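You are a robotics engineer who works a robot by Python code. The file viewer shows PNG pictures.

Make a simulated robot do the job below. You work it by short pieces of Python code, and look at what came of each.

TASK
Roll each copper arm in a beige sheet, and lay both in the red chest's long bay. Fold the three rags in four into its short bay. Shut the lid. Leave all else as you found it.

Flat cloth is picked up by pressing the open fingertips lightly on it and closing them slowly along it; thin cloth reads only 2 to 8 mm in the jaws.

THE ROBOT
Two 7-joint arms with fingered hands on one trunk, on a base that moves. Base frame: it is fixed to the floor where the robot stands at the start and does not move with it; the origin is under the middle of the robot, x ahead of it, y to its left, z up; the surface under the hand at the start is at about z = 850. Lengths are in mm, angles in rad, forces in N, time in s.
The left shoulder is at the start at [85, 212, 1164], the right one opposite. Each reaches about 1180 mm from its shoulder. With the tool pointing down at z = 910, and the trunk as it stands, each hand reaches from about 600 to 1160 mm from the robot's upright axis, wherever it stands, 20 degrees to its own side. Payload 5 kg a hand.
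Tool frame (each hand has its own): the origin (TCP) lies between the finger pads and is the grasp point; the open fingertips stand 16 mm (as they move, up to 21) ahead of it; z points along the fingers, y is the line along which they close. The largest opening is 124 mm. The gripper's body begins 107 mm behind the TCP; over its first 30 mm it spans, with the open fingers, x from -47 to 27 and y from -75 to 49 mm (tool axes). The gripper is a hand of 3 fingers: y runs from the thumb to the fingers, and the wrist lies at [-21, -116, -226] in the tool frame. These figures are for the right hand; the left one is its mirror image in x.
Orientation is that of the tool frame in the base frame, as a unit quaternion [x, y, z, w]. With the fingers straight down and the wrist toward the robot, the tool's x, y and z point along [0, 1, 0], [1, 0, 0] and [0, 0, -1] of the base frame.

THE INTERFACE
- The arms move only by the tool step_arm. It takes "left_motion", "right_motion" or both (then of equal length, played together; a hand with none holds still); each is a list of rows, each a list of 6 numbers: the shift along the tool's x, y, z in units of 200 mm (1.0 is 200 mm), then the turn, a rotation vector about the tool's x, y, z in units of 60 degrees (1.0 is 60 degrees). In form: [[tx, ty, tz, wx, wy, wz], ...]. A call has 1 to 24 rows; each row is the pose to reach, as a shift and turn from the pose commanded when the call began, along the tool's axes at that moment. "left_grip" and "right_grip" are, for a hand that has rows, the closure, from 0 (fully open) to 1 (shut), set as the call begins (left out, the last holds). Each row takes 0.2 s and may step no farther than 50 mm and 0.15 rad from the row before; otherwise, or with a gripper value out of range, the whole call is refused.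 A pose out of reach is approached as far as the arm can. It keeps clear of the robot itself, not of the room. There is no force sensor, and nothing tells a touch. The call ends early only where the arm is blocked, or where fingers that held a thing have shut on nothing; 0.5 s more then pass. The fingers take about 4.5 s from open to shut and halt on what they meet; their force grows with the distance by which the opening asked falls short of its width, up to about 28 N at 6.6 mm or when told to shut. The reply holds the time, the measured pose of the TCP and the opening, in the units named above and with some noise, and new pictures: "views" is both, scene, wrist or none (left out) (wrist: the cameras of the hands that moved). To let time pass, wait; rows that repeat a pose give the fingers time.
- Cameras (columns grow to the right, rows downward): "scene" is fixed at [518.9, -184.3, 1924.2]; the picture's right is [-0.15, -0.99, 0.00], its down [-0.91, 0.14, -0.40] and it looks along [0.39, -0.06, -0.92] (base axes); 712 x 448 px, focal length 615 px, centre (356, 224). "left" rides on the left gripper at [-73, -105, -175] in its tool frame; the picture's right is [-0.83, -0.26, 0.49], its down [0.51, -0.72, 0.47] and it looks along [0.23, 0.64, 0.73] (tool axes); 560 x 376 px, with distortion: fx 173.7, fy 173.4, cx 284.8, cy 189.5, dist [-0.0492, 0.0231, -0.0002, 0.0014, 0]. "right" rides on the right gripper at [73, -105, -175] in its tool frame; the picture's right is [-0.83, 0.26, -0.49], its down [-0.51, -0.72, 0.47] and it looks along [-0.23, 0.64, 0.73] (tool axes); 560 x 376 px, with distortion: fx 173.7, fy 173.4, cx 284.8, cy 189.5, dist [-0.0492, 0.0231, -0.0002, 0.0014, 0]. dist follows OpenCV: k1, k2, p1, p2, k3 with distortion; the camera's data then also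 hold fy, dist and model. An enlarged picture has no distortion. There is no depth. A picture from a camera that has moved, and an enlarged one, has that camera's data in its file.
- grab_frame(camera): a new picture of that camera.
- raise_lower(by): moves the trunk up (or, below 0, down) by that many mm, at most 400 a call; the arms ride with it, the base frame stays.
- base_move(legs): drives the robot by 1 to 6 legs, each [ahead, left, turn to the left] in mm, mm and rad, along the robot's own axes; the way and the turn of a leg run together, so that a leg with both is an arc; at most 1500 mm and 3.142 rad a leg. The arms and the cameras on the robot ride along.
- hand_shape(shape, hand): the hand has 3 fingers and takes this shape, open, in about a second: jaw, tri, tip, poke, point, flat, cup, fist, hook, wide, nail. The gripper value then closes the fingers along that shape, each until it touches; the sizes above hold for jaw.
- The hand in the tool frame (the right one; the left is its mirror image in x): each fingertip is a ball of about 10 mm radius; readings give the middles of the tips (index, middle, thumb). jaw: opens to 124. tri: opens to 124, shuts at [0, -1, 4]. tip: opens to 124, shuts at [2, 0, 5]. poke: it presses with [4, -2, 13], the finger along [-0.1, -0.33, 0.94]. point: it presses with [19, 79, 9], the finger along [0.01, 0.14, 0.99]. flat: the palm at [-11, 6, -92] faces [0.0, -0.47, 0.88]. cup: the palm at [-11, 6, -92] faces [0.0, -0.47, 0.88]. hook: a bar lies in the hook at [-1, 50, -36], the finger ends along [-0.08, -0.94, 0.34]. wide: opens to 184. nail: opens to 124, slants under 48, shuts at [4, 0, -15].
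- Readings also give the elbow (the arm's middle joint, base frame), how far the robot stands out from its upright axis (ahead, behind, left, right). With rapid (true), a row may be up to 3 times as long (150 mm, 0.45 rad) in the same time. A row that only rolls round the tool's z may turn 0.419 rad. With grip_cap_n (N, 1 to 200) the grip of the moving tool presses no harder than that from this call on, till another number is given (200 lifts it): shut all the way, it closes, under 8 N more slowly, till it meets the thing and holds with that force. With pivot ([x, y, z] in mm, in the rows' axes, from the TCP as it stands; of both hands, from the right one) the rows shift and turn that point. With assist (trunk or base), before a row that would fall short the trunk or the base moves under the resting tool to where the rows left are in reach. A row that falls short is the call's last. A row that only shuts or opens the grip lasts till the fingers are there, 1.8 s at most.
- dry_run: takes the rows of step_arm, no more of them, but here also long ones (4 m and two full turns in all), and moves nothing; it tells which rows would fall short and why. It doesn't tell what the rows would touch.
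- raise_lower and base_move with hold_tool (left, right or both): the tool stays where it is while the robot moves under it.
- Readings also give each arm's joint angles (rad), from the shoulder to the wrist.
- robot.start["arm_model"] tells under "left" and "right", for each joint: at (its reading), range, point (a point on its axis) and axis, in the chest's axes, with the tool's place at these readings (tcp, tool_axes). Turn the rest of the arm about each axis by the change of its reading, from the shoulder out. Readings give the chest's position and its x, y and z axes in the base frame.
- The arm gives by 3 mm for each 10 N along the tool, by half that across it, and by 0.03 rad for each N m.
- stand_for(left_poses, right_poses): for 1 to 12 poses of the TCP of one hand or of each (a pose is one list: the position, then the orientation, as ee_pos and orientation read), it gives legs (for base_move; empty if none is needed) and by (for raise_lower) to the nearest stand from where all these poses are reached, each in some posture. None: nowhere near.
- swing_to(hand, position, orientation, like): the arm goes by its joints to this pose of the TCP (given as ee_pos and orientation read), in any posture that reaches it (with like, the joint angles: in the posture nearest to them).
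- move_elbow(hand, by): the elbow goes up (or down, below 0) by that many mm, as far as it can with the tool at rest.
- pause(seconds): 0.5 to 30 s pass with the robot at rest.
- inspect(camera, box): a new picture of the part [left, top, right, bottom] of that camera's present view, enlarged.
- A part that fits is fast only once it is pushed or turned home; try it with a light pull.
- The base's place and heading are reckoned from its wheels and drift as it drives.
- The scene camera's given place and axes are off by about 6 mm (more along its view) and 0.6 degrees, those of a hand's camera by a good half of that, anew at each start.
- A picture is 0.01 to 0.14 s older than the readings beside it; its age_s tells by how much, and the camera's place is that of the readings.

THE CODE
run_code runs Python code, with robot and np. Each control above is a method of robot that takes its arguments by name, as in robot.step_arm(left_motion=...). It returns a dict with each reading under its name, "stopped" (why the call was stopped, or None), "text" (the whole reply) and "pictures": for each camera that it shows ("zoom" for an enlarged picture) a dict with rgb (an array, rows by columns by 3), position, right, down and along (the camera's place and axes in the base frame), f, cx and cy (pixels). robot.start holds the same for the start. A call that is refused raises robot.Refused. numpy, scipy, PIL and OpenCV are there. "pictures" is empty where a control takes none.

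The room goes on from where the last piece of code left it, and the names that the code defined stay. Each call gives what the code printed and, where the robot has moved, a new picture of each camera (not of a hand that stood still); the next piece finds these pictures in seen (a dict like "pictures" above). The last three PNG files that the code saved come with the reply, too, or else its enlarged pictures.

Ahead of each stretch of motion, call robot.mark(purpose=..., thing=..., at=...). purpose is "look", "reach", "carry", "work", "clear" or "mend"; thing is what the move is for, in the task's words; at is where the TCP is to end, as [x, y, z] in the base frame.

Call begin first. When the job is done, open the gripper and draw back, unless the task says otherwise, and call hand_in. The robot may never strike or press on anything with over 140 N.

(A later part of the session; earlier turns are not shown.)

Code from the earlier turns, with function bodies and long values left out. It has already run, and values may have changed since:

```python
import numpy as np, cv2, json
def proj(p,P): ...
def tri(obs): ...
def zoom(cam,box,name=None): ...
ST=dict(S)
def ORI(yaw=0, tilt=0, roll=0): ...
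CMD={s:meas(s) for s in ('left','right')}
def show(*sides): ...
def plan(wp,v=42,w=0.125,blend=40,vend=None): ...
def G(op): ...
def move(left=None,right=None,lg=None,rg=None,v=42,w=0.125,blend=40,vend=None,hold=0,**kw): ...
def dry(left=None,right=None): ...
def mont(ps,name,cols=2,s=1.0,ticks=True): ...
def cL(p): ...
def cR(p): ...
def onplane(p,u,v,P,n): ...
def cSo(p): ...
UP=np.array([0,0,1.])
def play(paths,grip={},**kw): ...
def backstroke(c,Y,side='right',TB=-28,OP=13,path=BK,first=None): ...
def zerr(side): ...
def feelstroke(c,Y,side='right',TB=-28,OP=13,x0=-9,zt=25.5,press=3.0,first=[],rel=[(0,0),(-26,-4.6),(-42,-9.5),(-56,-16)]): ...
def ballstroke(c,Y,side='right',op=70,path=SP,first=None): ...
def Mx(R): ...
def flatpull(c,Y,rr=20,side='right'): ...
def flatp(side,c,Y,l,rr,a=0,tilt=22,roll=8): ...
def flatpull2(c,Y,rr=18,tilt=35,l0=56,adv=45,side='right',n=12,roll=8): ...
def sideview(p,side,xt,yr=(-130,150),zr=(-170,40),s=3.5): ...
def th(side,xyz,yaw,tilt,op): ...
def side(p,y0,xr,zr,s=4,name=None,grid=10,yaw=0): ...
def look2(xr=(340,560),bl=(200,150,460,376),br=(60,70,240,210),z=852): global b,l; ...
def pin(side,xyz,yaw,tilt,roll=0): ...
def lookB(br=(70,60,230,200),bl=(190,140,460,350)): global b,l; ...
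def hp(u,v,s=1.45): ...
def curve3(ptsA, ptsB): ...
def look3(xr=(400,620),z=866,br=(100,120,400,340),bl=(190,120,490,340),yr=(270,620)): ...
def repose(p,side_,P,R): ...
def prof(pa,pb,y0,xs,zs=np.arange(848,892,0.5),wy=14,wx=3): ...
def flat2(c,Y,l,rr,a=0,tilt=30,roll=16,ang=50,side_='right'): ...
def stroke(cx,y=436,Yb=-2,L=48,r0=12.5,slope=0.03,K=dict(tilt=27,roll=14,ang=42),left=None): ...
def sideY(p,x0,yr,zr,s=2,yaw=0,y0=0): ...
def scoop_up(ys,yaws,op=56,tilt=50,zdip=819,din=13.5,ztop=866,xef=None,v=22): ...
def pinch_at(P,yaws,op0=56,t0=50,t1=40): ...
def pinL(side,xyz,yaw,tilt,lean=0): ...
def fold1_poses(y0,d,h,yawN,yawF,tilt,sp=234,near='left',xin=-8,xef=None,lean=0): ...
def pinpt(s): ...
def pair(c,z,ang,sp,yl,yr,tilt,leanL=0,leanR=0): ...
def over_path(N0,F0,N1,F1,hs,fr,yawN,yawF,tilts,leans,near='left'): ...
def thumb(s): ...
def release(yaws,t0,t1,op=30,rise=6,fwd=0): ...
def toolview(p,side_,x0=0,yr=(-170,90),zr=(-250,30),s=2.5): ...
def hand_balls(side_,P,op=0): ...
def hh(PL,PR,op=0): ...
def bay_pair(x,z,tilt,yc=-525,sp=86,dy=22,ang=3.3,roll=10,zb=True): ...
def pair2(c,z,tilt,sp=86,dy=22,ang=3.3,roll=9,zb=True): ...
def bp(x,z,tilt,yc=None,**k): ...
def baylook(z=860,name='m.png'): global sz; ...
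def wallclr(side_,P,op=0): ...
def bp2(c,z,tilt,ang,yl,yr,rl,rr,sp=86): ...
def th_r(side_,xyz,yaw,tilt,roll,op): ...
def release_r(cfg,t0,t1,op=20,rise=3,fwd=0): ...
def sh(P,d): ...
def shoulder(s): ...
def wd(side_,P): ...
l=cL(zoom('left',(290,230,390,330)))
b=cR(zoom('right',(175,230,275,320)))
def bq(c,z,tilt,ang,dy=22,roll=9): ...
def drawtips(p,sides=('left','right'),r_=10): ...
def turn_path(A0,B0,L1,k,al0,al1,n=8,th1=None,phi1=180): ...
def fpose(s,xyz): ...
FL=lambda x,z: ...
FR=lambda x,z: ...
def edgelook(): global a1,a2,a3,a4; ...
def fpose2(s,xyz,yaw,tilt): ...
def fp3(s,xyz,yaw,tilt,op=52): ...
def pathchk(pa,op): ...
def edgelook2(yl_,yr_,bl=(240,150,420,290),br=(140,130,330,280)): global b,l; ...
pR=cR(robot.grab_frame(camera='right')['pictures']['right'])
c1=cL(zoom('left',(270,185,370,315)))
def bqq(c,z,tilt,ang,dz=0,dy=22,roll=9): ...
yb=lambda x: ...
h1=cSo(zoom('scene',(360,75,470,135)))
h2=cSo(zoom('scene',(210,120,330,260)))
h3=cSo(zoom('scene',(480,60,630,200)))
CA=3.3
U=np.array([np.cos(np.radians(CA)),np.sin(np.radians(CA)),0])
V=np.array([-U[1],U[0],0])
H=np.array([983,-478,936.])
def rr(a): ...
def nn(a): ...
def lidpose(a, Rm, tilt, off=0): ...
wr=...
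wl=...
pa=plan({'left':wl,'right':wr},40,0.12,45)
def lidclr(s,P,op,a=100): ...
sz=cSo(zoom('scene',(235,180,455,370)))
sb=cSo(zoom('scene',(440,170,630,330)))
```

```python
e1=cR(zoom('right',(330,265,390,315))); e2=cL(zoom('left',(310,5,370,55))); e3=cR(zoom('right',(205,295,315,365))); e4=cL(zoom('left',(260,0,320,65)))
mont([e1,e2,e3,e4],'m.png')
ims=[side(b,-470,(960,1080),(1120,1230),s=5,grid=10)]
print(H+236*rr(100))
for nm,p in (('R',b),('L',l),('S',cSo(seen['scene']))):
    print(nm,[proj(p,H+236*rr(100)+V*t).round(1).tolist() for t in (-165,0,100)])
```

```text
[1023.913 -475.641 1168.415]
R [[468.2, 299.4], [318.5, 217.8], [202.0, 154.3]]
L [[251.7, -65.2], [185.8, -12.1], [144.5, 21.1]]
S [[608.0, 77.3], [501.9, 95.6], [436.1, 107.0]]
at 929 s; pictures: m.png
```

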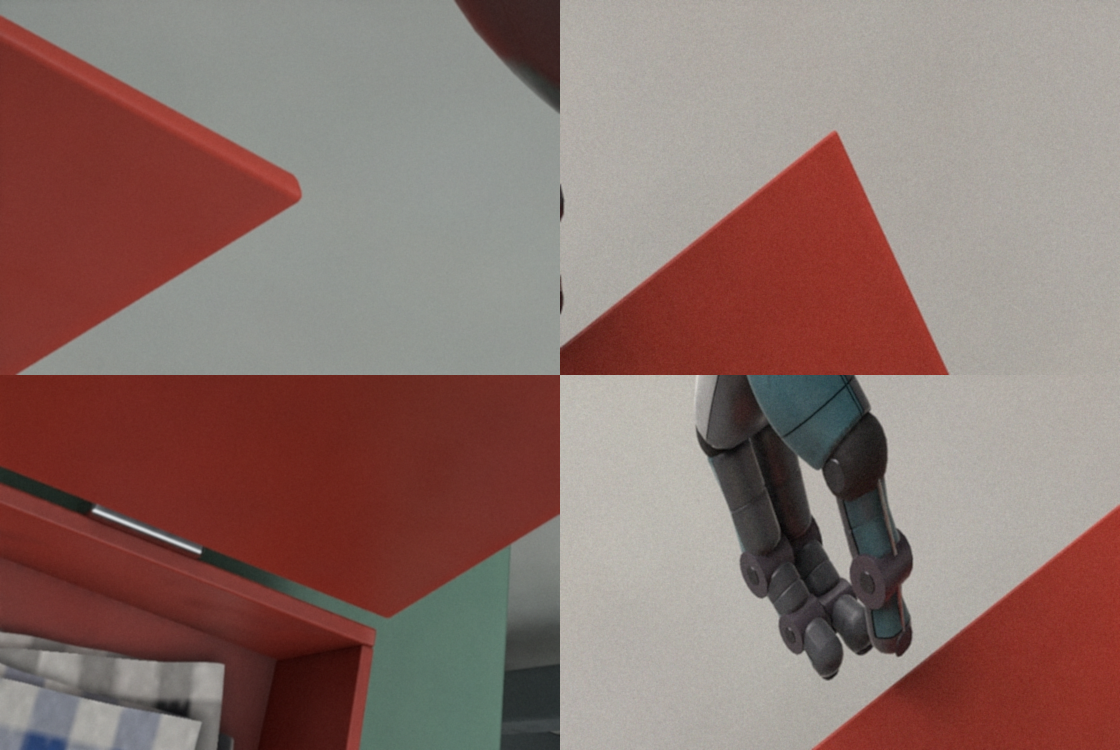

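```python
for nm,o in (('R+L',[(e1,299,195),(e2,276,131)]),('R+S',[(e1,299,195),(h3,521,58)]),('L+S',[(e2,276,131),(h3,521,58)])):
    p,e=tri(o); q=p-H; print(nm,p.round(1),e,'r',(q@rr(100)).round(1),'n',(q@nn(100)).round(1))
p,e=tri([(e3,388,242),(l,443/1.45,70/1.45)]); q=p-H; print('bottom',p.round(1),e,'r',(q@rr(100)).round(1),'n',(q@nn(100)).round(1))
p,e=tri([(e3,376,256),(l,448/1.45,77/1.45)]); q=p-H; print('box corner',p.round(1),e,'u',(q@U).round(1),'z',q[2].round(1))
# lid edge as seen by the right camera, assuming the lid plane n=-2.5
for uv in ((1100-812,222),(1250-812,306)):
    p=onplane(b,uv[0]/1.45,uv[1]/1.45,H-2.5*nn(100),nn(100)); print(p.round(1),((p-H)@rr(100)).round(1))
arc=[(100,217,15),(92,217,16),(80,218,19),(65,219,25),(50,220,33),(35,221,43),(20,222,53),(10,222,59)]
PRs=[lidpose(*a) for a in arc]
print([wd('right',p) for p in PRs],[hh(CMD['left'],p,14) for p in PRs])
for a,P in zip(arc,PRs):
    B,rad=hand_balls('right',P,14); q=B-H; r_=q@rr(a[0]); n_=q@nn(a[0]); d=np.hypot(np.maximum(0,r_-236),np.maximum(0,np.abs(n_)-2.5))-rad
    print(a,'thumb',d[:18].min().round(1),'fingers',d[18:42].min().round(1),'rest',d[42:].min().round(1),'rT',r_[0].round(),'rF',r_[18].round(),wallclr('right',P,14)['front'])
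r=dry(None,PRs)
```

```text
R+L [1029.2 -642.9 1166.4] [2.2, 2.2] r 233.2 n -4.0
R+S [1022.4 -631.8 1178.1] [2.7, 2.7] r 243.7 n -12.0
L+S [1033.1 -641.1 1165.3] [1.9, 1.9] r 232.9 n 0.2
bottom [ 989.4 -643.8  943.8] [2.5, 2.5] r 7.1 n -4.4
box corner [ 986.9 -646.3  931.3] [2.6, 2.6] u -5.8 z -4.7
[1015.9 -374.  1170.5] 237.7
[1020.6 -460.8 1169.1] 236.3
[856, 823, 767, 693, 627, 581, 574, 591] [384.2, 365.0, 333.1, 292.3, 260.4, 249.5, 256.2, 266.3]
(100, 217, 15) thumb 4.0 fingers 3.4 rest 71.0 rT 210.0 rF 223.0 310
(92, 217, 16) thumb 4.8 fingers 4.0 rest 71.2 rT 212.0 rF 221.0 291
(80, 218, 19) thumb 5.3 fingers 4.4 rest 72.0 rT 216.0 rF 219.0 260
(65, 219, 25) thumb 5.5 fingers 4.4 rest 73.3 rT 219.0 rF 218.0 215
(50, 220, 33) thumb 5.3 fingers 4.1 rest 74.7 rT 223.0 rF 217.0 164
(35, 221, 43) thumb 5.0 fingers 3.7 rest 76.1 rT 225.0 rF 216.0 110
(20, 222, 53) thumb 4.6 fingers 3.2 rest 77.4 rT 228.0 rF 216.0 53
(10, 222, 59) thumb 4.1 fingers 2.7 rest 77.9 rT 229.0 rF 215.0 15
every row is in reach
right fingertips at the last pose, as now bent (base frame): [[779.0, -482.0, 995.0], [781.0, -506.0, 996.0], [750.0, -492.0, 952.0]]
at 929 s; pictures: scene
```

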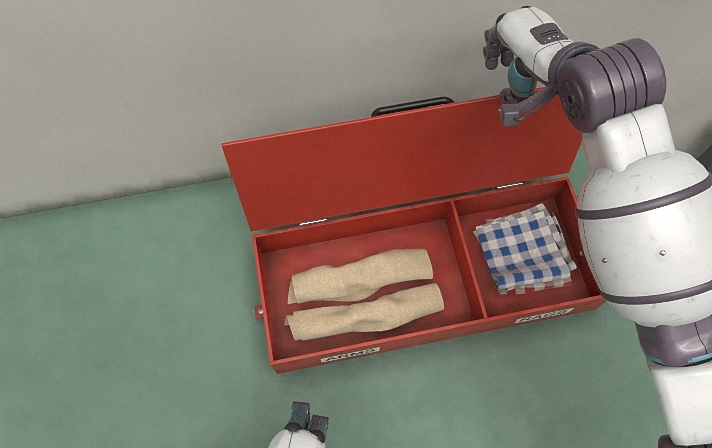

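```python
move(None,[lidpose(100,216,15,off=-0.5)],v=16)
show('right')
lookB(br=(200,150,370,300),bl=(250,10,370,110))
```

```text
right pos [1019.5 -476.7 1152.4] ytr [ 3.5 15.  -0.1] err [ 0.5 -0.8 -0.3] open 31.9 tips [[1043.7, -465.9, 1153.2], [1046.8, -489.9, 1153.4], [993.7, -479.1, 1143.3]]
at 930 s; pictures: scene, right, h.png
```

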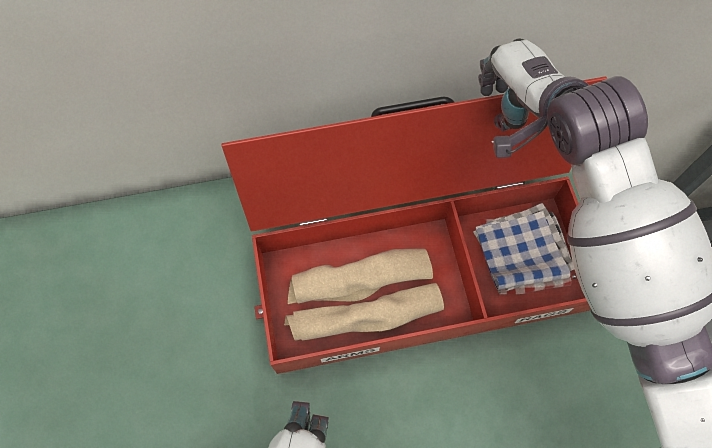

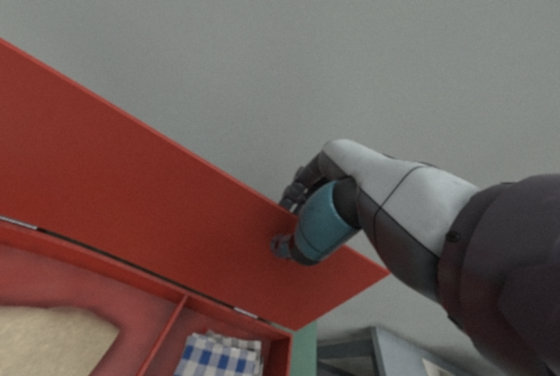

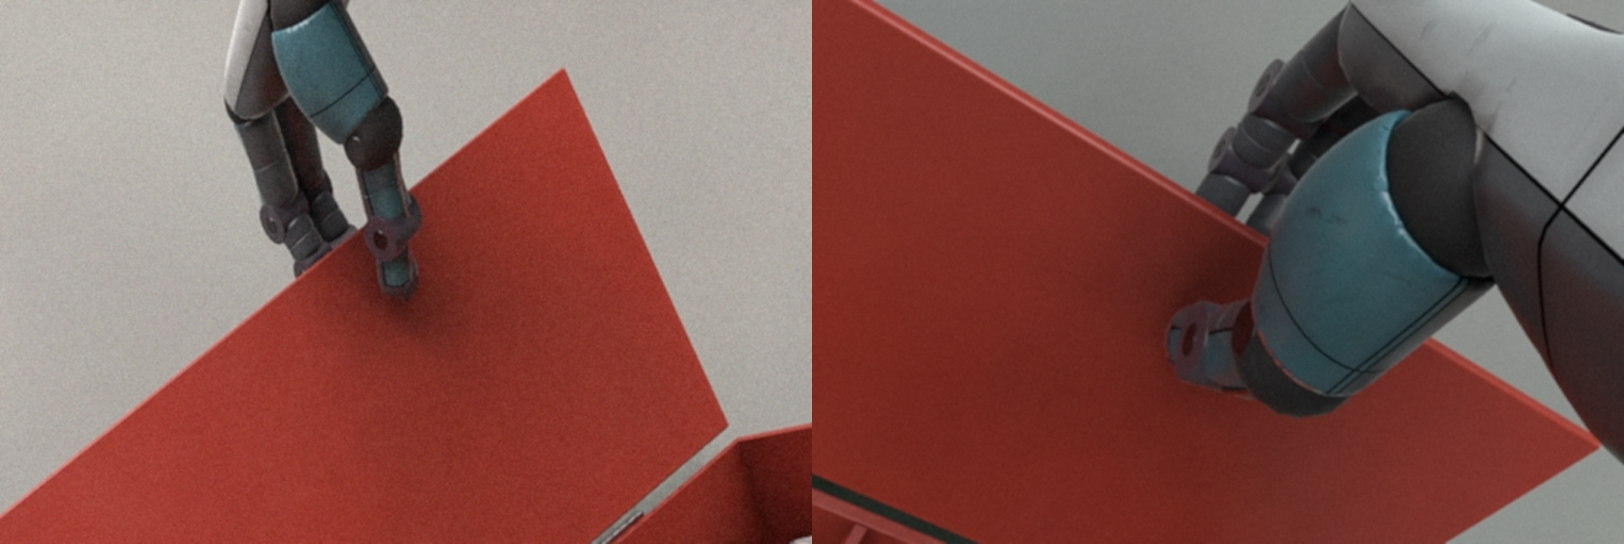

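```python
AS=[100,92,80,65,50,35,20,10,8]; RM=[216,215,214,213,212,211,210,210,210]; TI=[15,16,19,25,33,43,53,59,60]
lp=lambda a: lidpose(a,np.interp(-a,[-x for x in AS],RM),np.interp(-a,[-x for x in AS],TI))
angs=[99.8,99.3,98.2,96.5,94,91,87.5,84,80,76,72,68,64,60,56.5,53.5,51.5]
robot.mark(purpose='work',thing='lid',at=[752,-491,950])
play({'right':[lp(a) for a in angs]},{'right':G(14)})
show('right'); print(ST['right_fingertips'])
lookB(br=(200,150,370,300),bl=(250,40,450,220))
```

```text
right pos [ 849.5 -486.1 1107. ] ytr [ 3.1 32.2 -0.1] err [ 0.4 -0.4  1.6] open 12.2 tips [[865.9, -475.9, 1111.5], [868.0, -501.1, 1111.5], [836.6, -486.6, 1094.9]]
[[9.0, 17.0, 4.8], [-16.2, 17.2, 5.2], [0.5, -17.3, 3.8]]
at 935 s; pictures: scene, right, h.png
```

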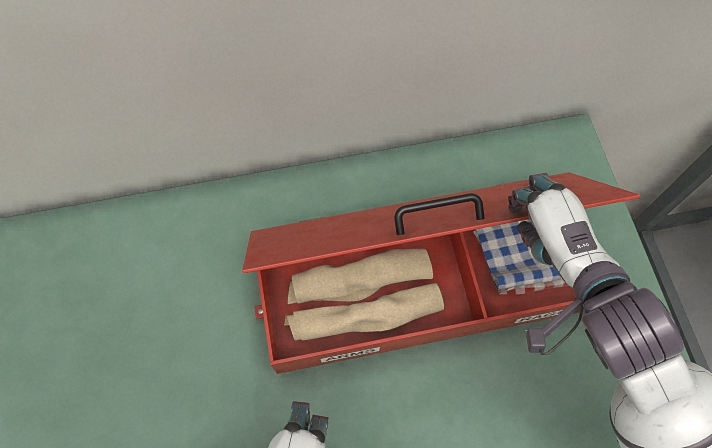

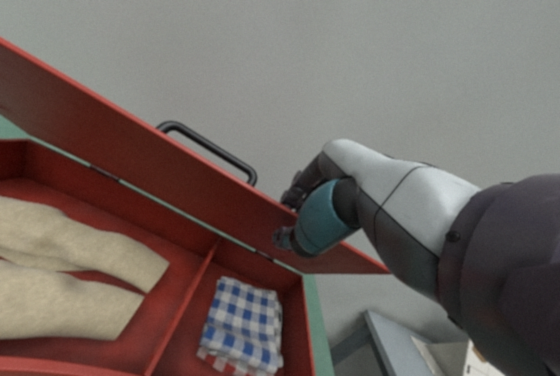

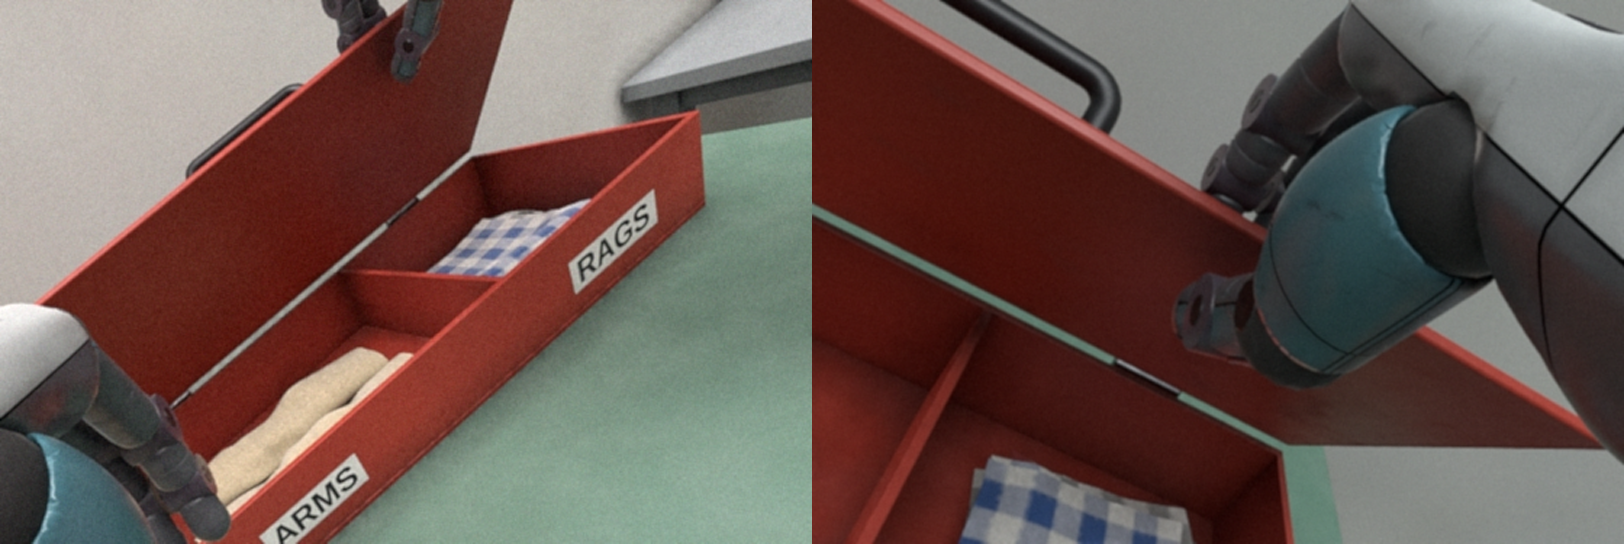

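```python
angs=[49.5,46.5,43,39,35,31,27,23,19.5,16.5,14,12,10.5,9.7]
play({'right':[lp(a) for a in angs]})
show('right'); print(ST['right_fingertips'],wallclr('right',CMD['right'],14))
lookB(br=(200,150,370,320),bl=(330,50,470,170))
mont([side(l,-491,(700,820),(900,1020),s=6,grid=10,yaw=CA),toolview(b,'right') if False else side(b,-491,(700,820),(900,1020),s=6,grid=10,yaw=CA)],'m.png')
```

```text
right pos [ 773.2 -490.3  973.2] ytr [ 3.4 59.2  0.2] err [ 0.2 -0.2 -0.3] open 13.0 tips [[784.9, -480.0, 983.5], [786.1, -504.9, 984.6], [767.2, -490.3, 956.5]]
[[9.4, 15.4, 4.9], [-15.5, 15.9, 4.0], [0.5, -17.3, 3.8]] {'front': 10, 'back': 189, 'right': 142, 'div': 46, 'lid': 198, 'zmin': 943}
at 938 s; pictures: scene, right, h.png, m.png
```

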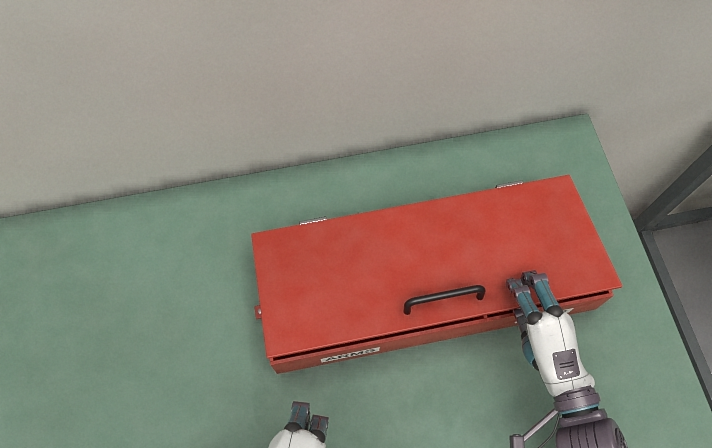

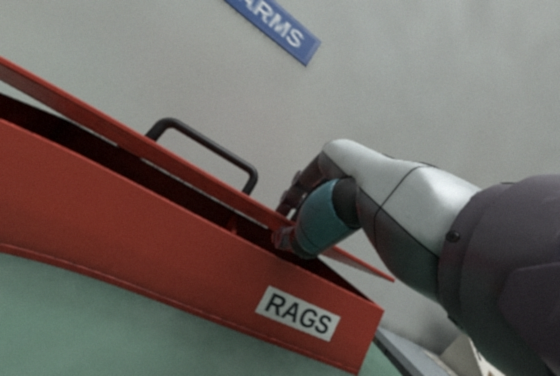

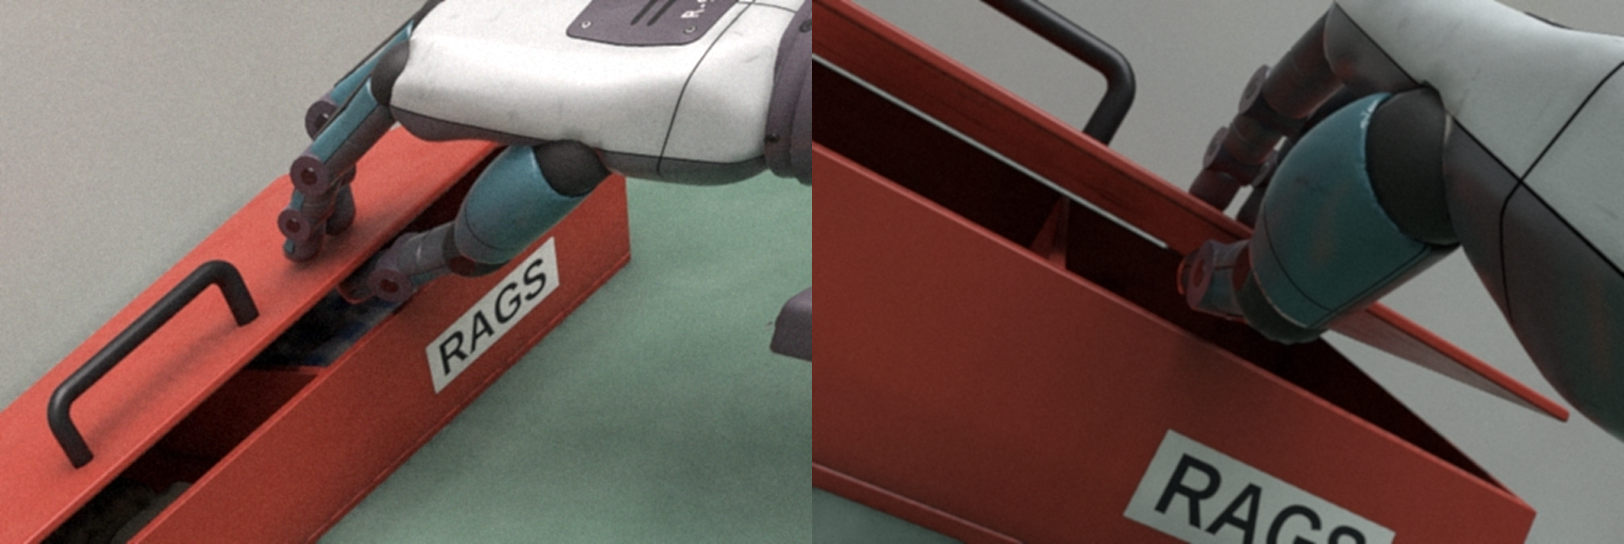

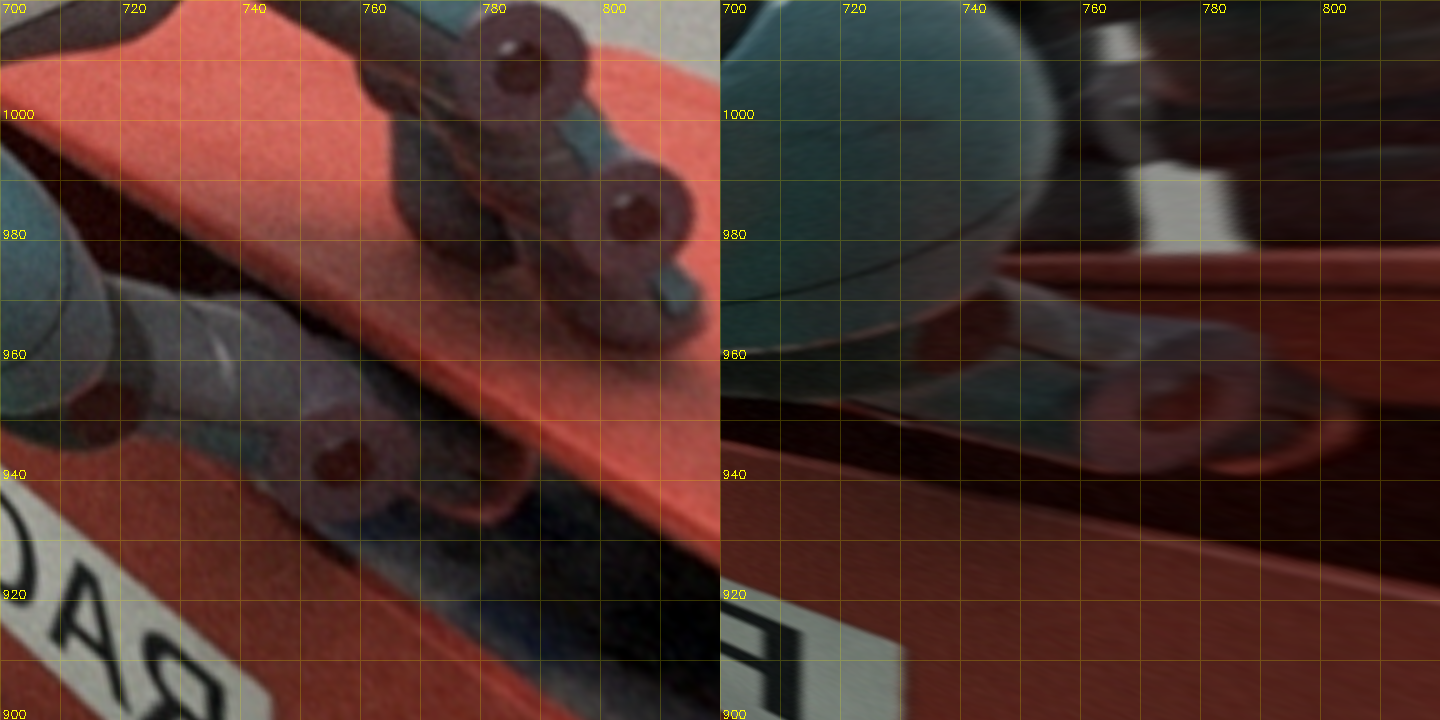

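```python
def fl(x,z,t,op):
    R=ORI(CA,t); P=np.array([x,-492.4+(x-785)*np.tan(np.radians(CA)),z]); return (P-R@np.array([-3.5,op/2+9.8,4.6]),R)
rows=[(785,985,51,17),(784,984,43,22.5),(782,981.5,36.5,28),(780,977,32,33.5),(778,971,29.5,37),(776.5,965,29,37),(775.5,959.5,29,37),(775,955,29,37),(774.5,952,29,37),(774.5,950.5,29,37)]
pa={'right':[fl(*a) for a in rows]}
for a,P in zip(rows,pa['right']): print(a,(P[0]+P[1]@np.array([0,-(a[3]/2+10.2),3.5])).round(1),wallclr('right',P,a[3])['front'])
play(pa,{'right':G(37)})
show('right'); print(ST['right_fingertips'])
lookB(br=(170,150,400,340),bl=(330,50,470,170))
```

```text
(785, 985, 51, 17) [ 760.  -490.9  957.5] 12
(784, 984, 43, 22.5) [ 751.3 -491.4  956.6] 11
(782, 981.5, 36.5, 28) [ 741.9 -492.   954.8] 12
(780, 977, 32, 33.5) [ 733.2 -492.6  950.8] 15
(778, 971, 29.5, 37) [ 727.  -493.   945.2] 18
(776.5, 965, 29, 37) [ 725.3 -493.1  939.6] 18
(775.5, 959.5, 29, 37) [ 724.3 -493.2  934.1] 19
(775, 955, 29, 37) [ 723.8 -493.2  929.6] 16
(774.5, 952, 29, 37) [ 723.3 -493.2  926.6] 13
(774.5, 950.5, 29, 37) [ 723.3 -493.2  925.1] 12
right pos [ 747.1 -492.1  946.6] ytr [ 3.3 29.6 -0. ] err [ 0.  -0.6  5.1] open 37.0 tips [[773.6, -480.7, 955.3], [776.3, -506.0, 955.8], [723.0, -492.9, 929.2]]
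[[9.5, 28.2, 5.1], [-16.0, 29.1, 5.2], [1.0, -29.4, 4.0]]
at 940 s; pictures: scene, right, h.png
```

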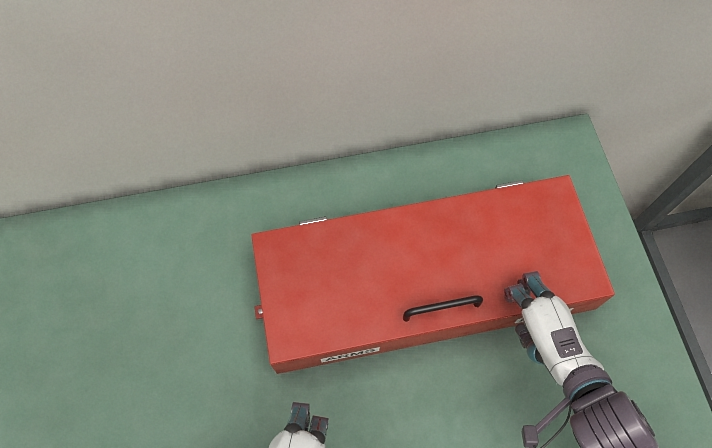

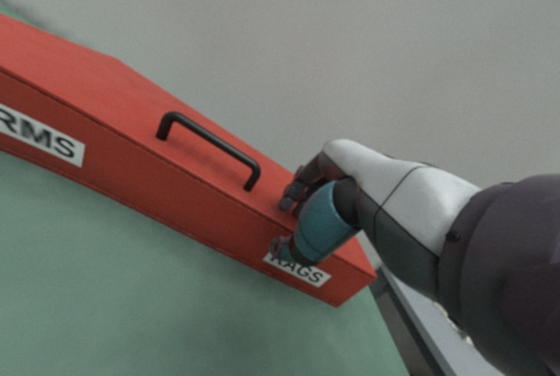

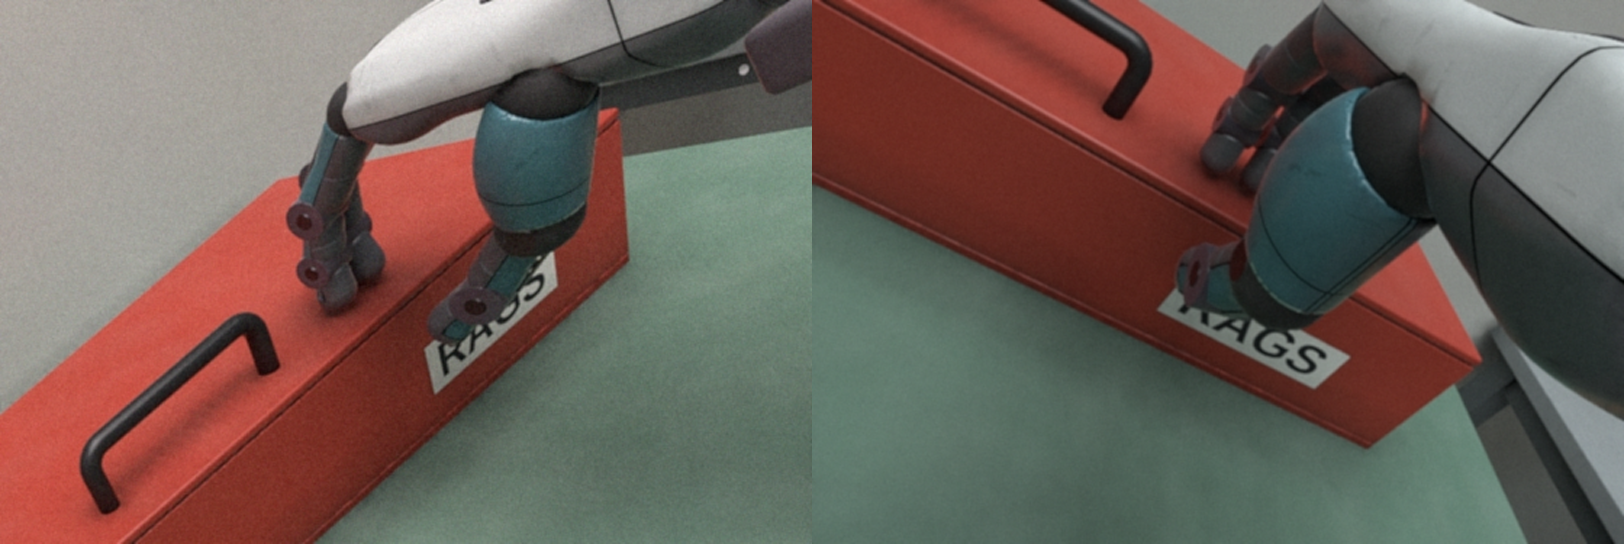

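```python
P=CMD['right']
wr=[sh(P,(-6,0,40)),pin('right',(690,-500,1030),4,24),pin('right',(590,-520,1060),6,20)]
PLc=CMD['left']; wl=[sh(PLc,(-1,0,5)),sh(PLc,(-4,4,15)),sh(PLc,(-8,10,25))]
print([wd('right',p) for p in wr],[wd('left',p) for p in wl])
r=dry(wl,wr)
if 'every row' in r['text']:
    robot.mark(purpose='clear',thing='lid',at=[590,-520,1060])
    move(wl,wr,lg=0,rg=0,v=16,blend=30)
    show()
    lookB(br=(60,100,400,330),bl=(230,50,480,280))
    sz=cSo(zoom('scene',(230,160,640,390))); mont([sz],'m.png',cols=1,s=1.5)
```

```text
[564, 509, 420] [422, 417, 412]
every row is in reach
left fingertips at the last pose, as now bent (base frame): [[598.0, -133.0, 1062.0], [604.0, -111.0, 1062.0], [562.0, -115.0, 1050.0]]
right fingertips at the last pose, as now bent (base frame): [[616.0, -508.0, 1069.0], [620.0, -533.0, 1070.0], [562.0, -524.0, 1052.0]]
left pos [ 580.8 -120.1 1059.9] ytr [-16.9  19.8   0.1] err [ 0.5 -0.6 -0.3] open 118.8 tips [[644.6, -147.6, 1077.5], [652.7, -124.3, 1077.7], [516.1, -101.3, 1035.2]]
right pos [ 588.2 -520.8 1065.3] ytr [ 6.  20.2  0.1] err [-0.1 -0.6  0.1] open 116.4 tips [[654.8, -505.0, 1083.6], [658.6, -528.7, 1084.9], [520.3, -529.8, 1040.2]]
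at 945 s; pictures: scene, right, left, h.png, m.png
```

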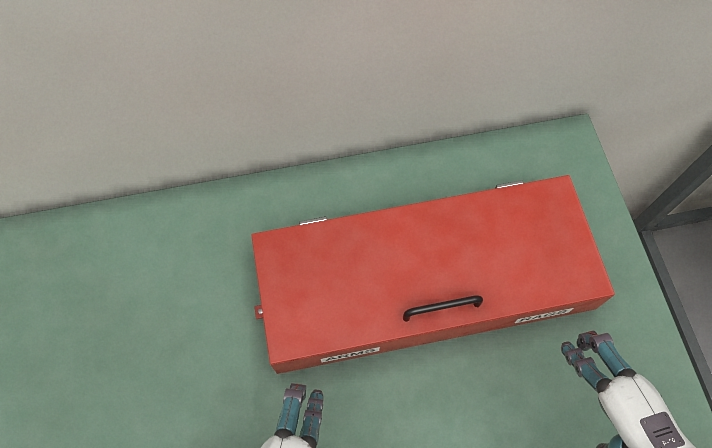

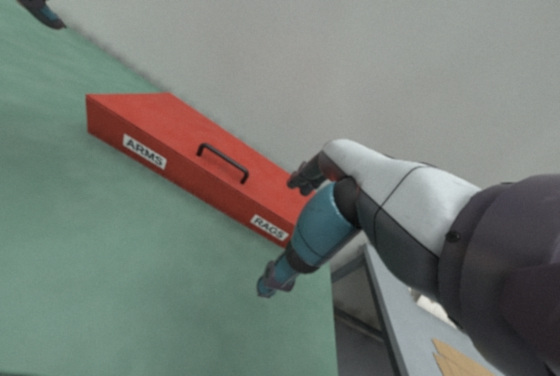

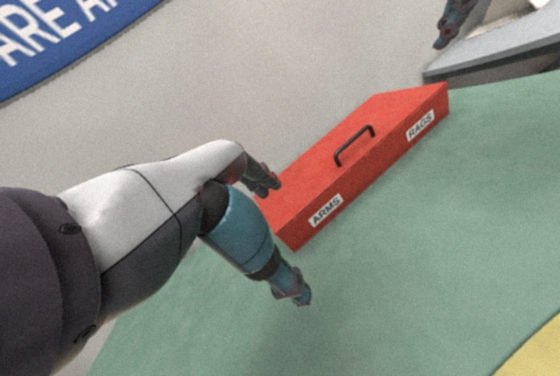

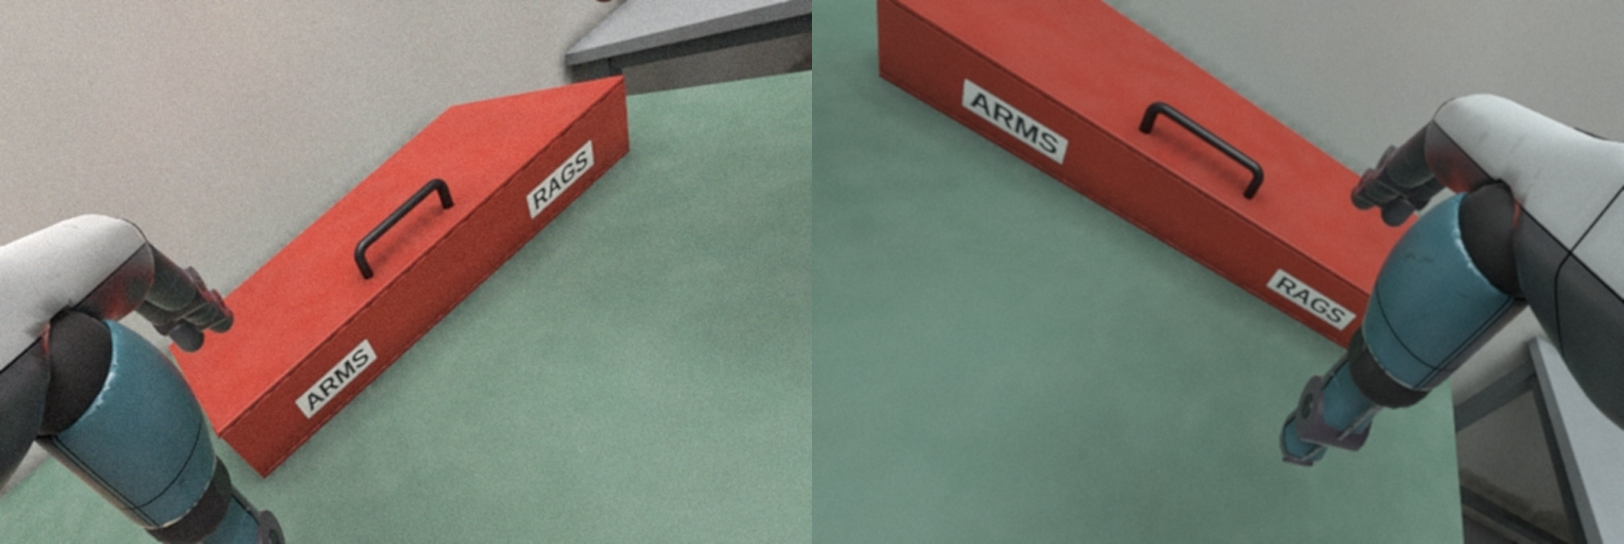

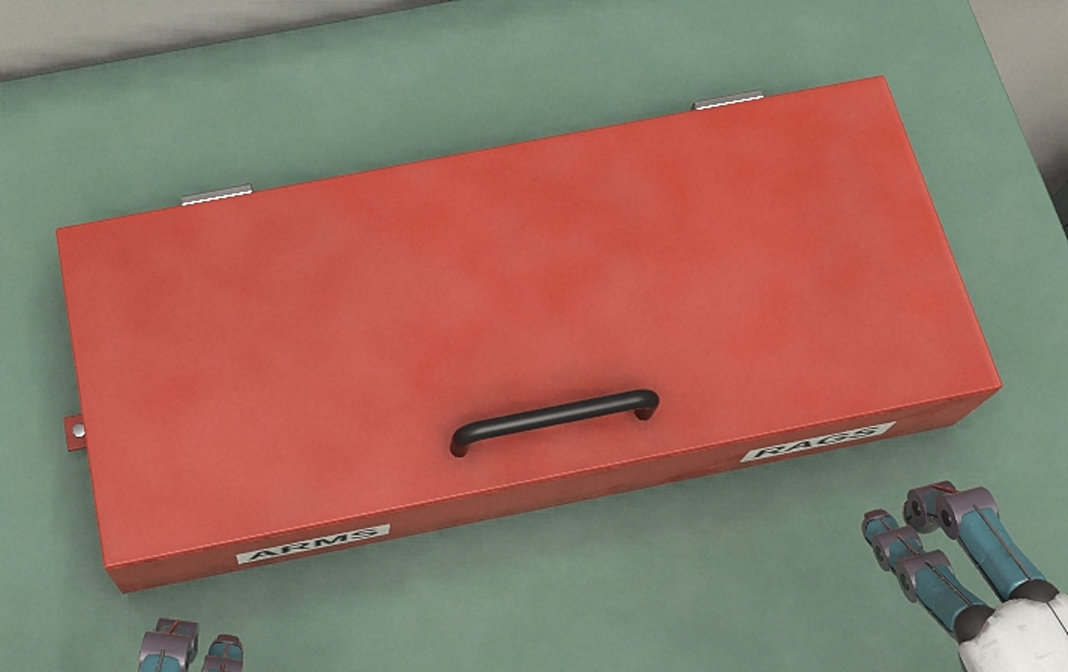

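```python
s0=robot.start['pictures']; s1=robot.grab_frame(camera='scene')['pictures']['scene']
mont([s0['scene'],s1,s0['left'],s0['right']],'m.png')
```

```text
at 947 s; pictures: m.png
```

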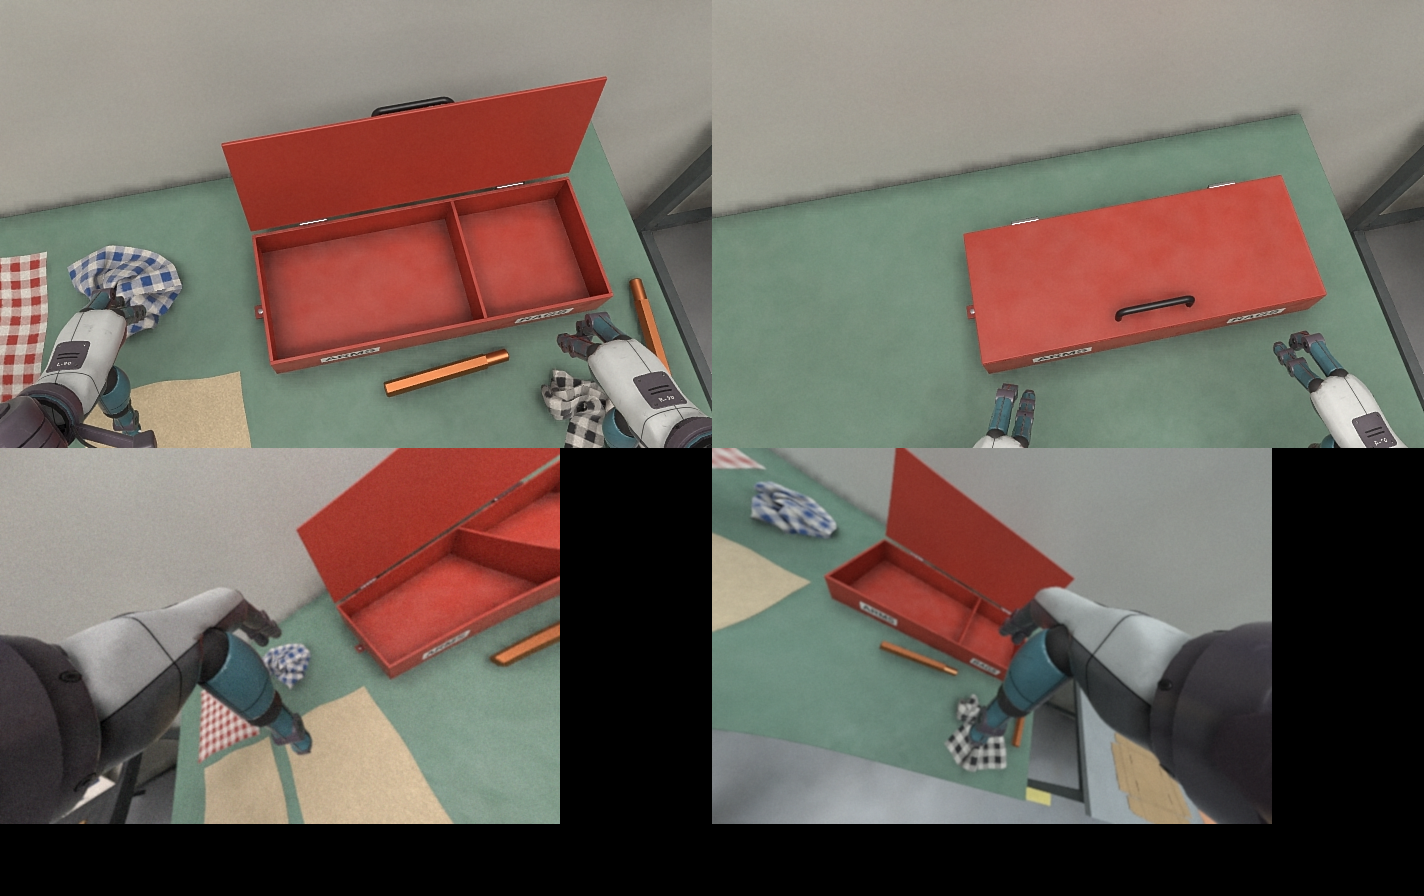

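Request:
hand_in()

```text
Handed in.
```

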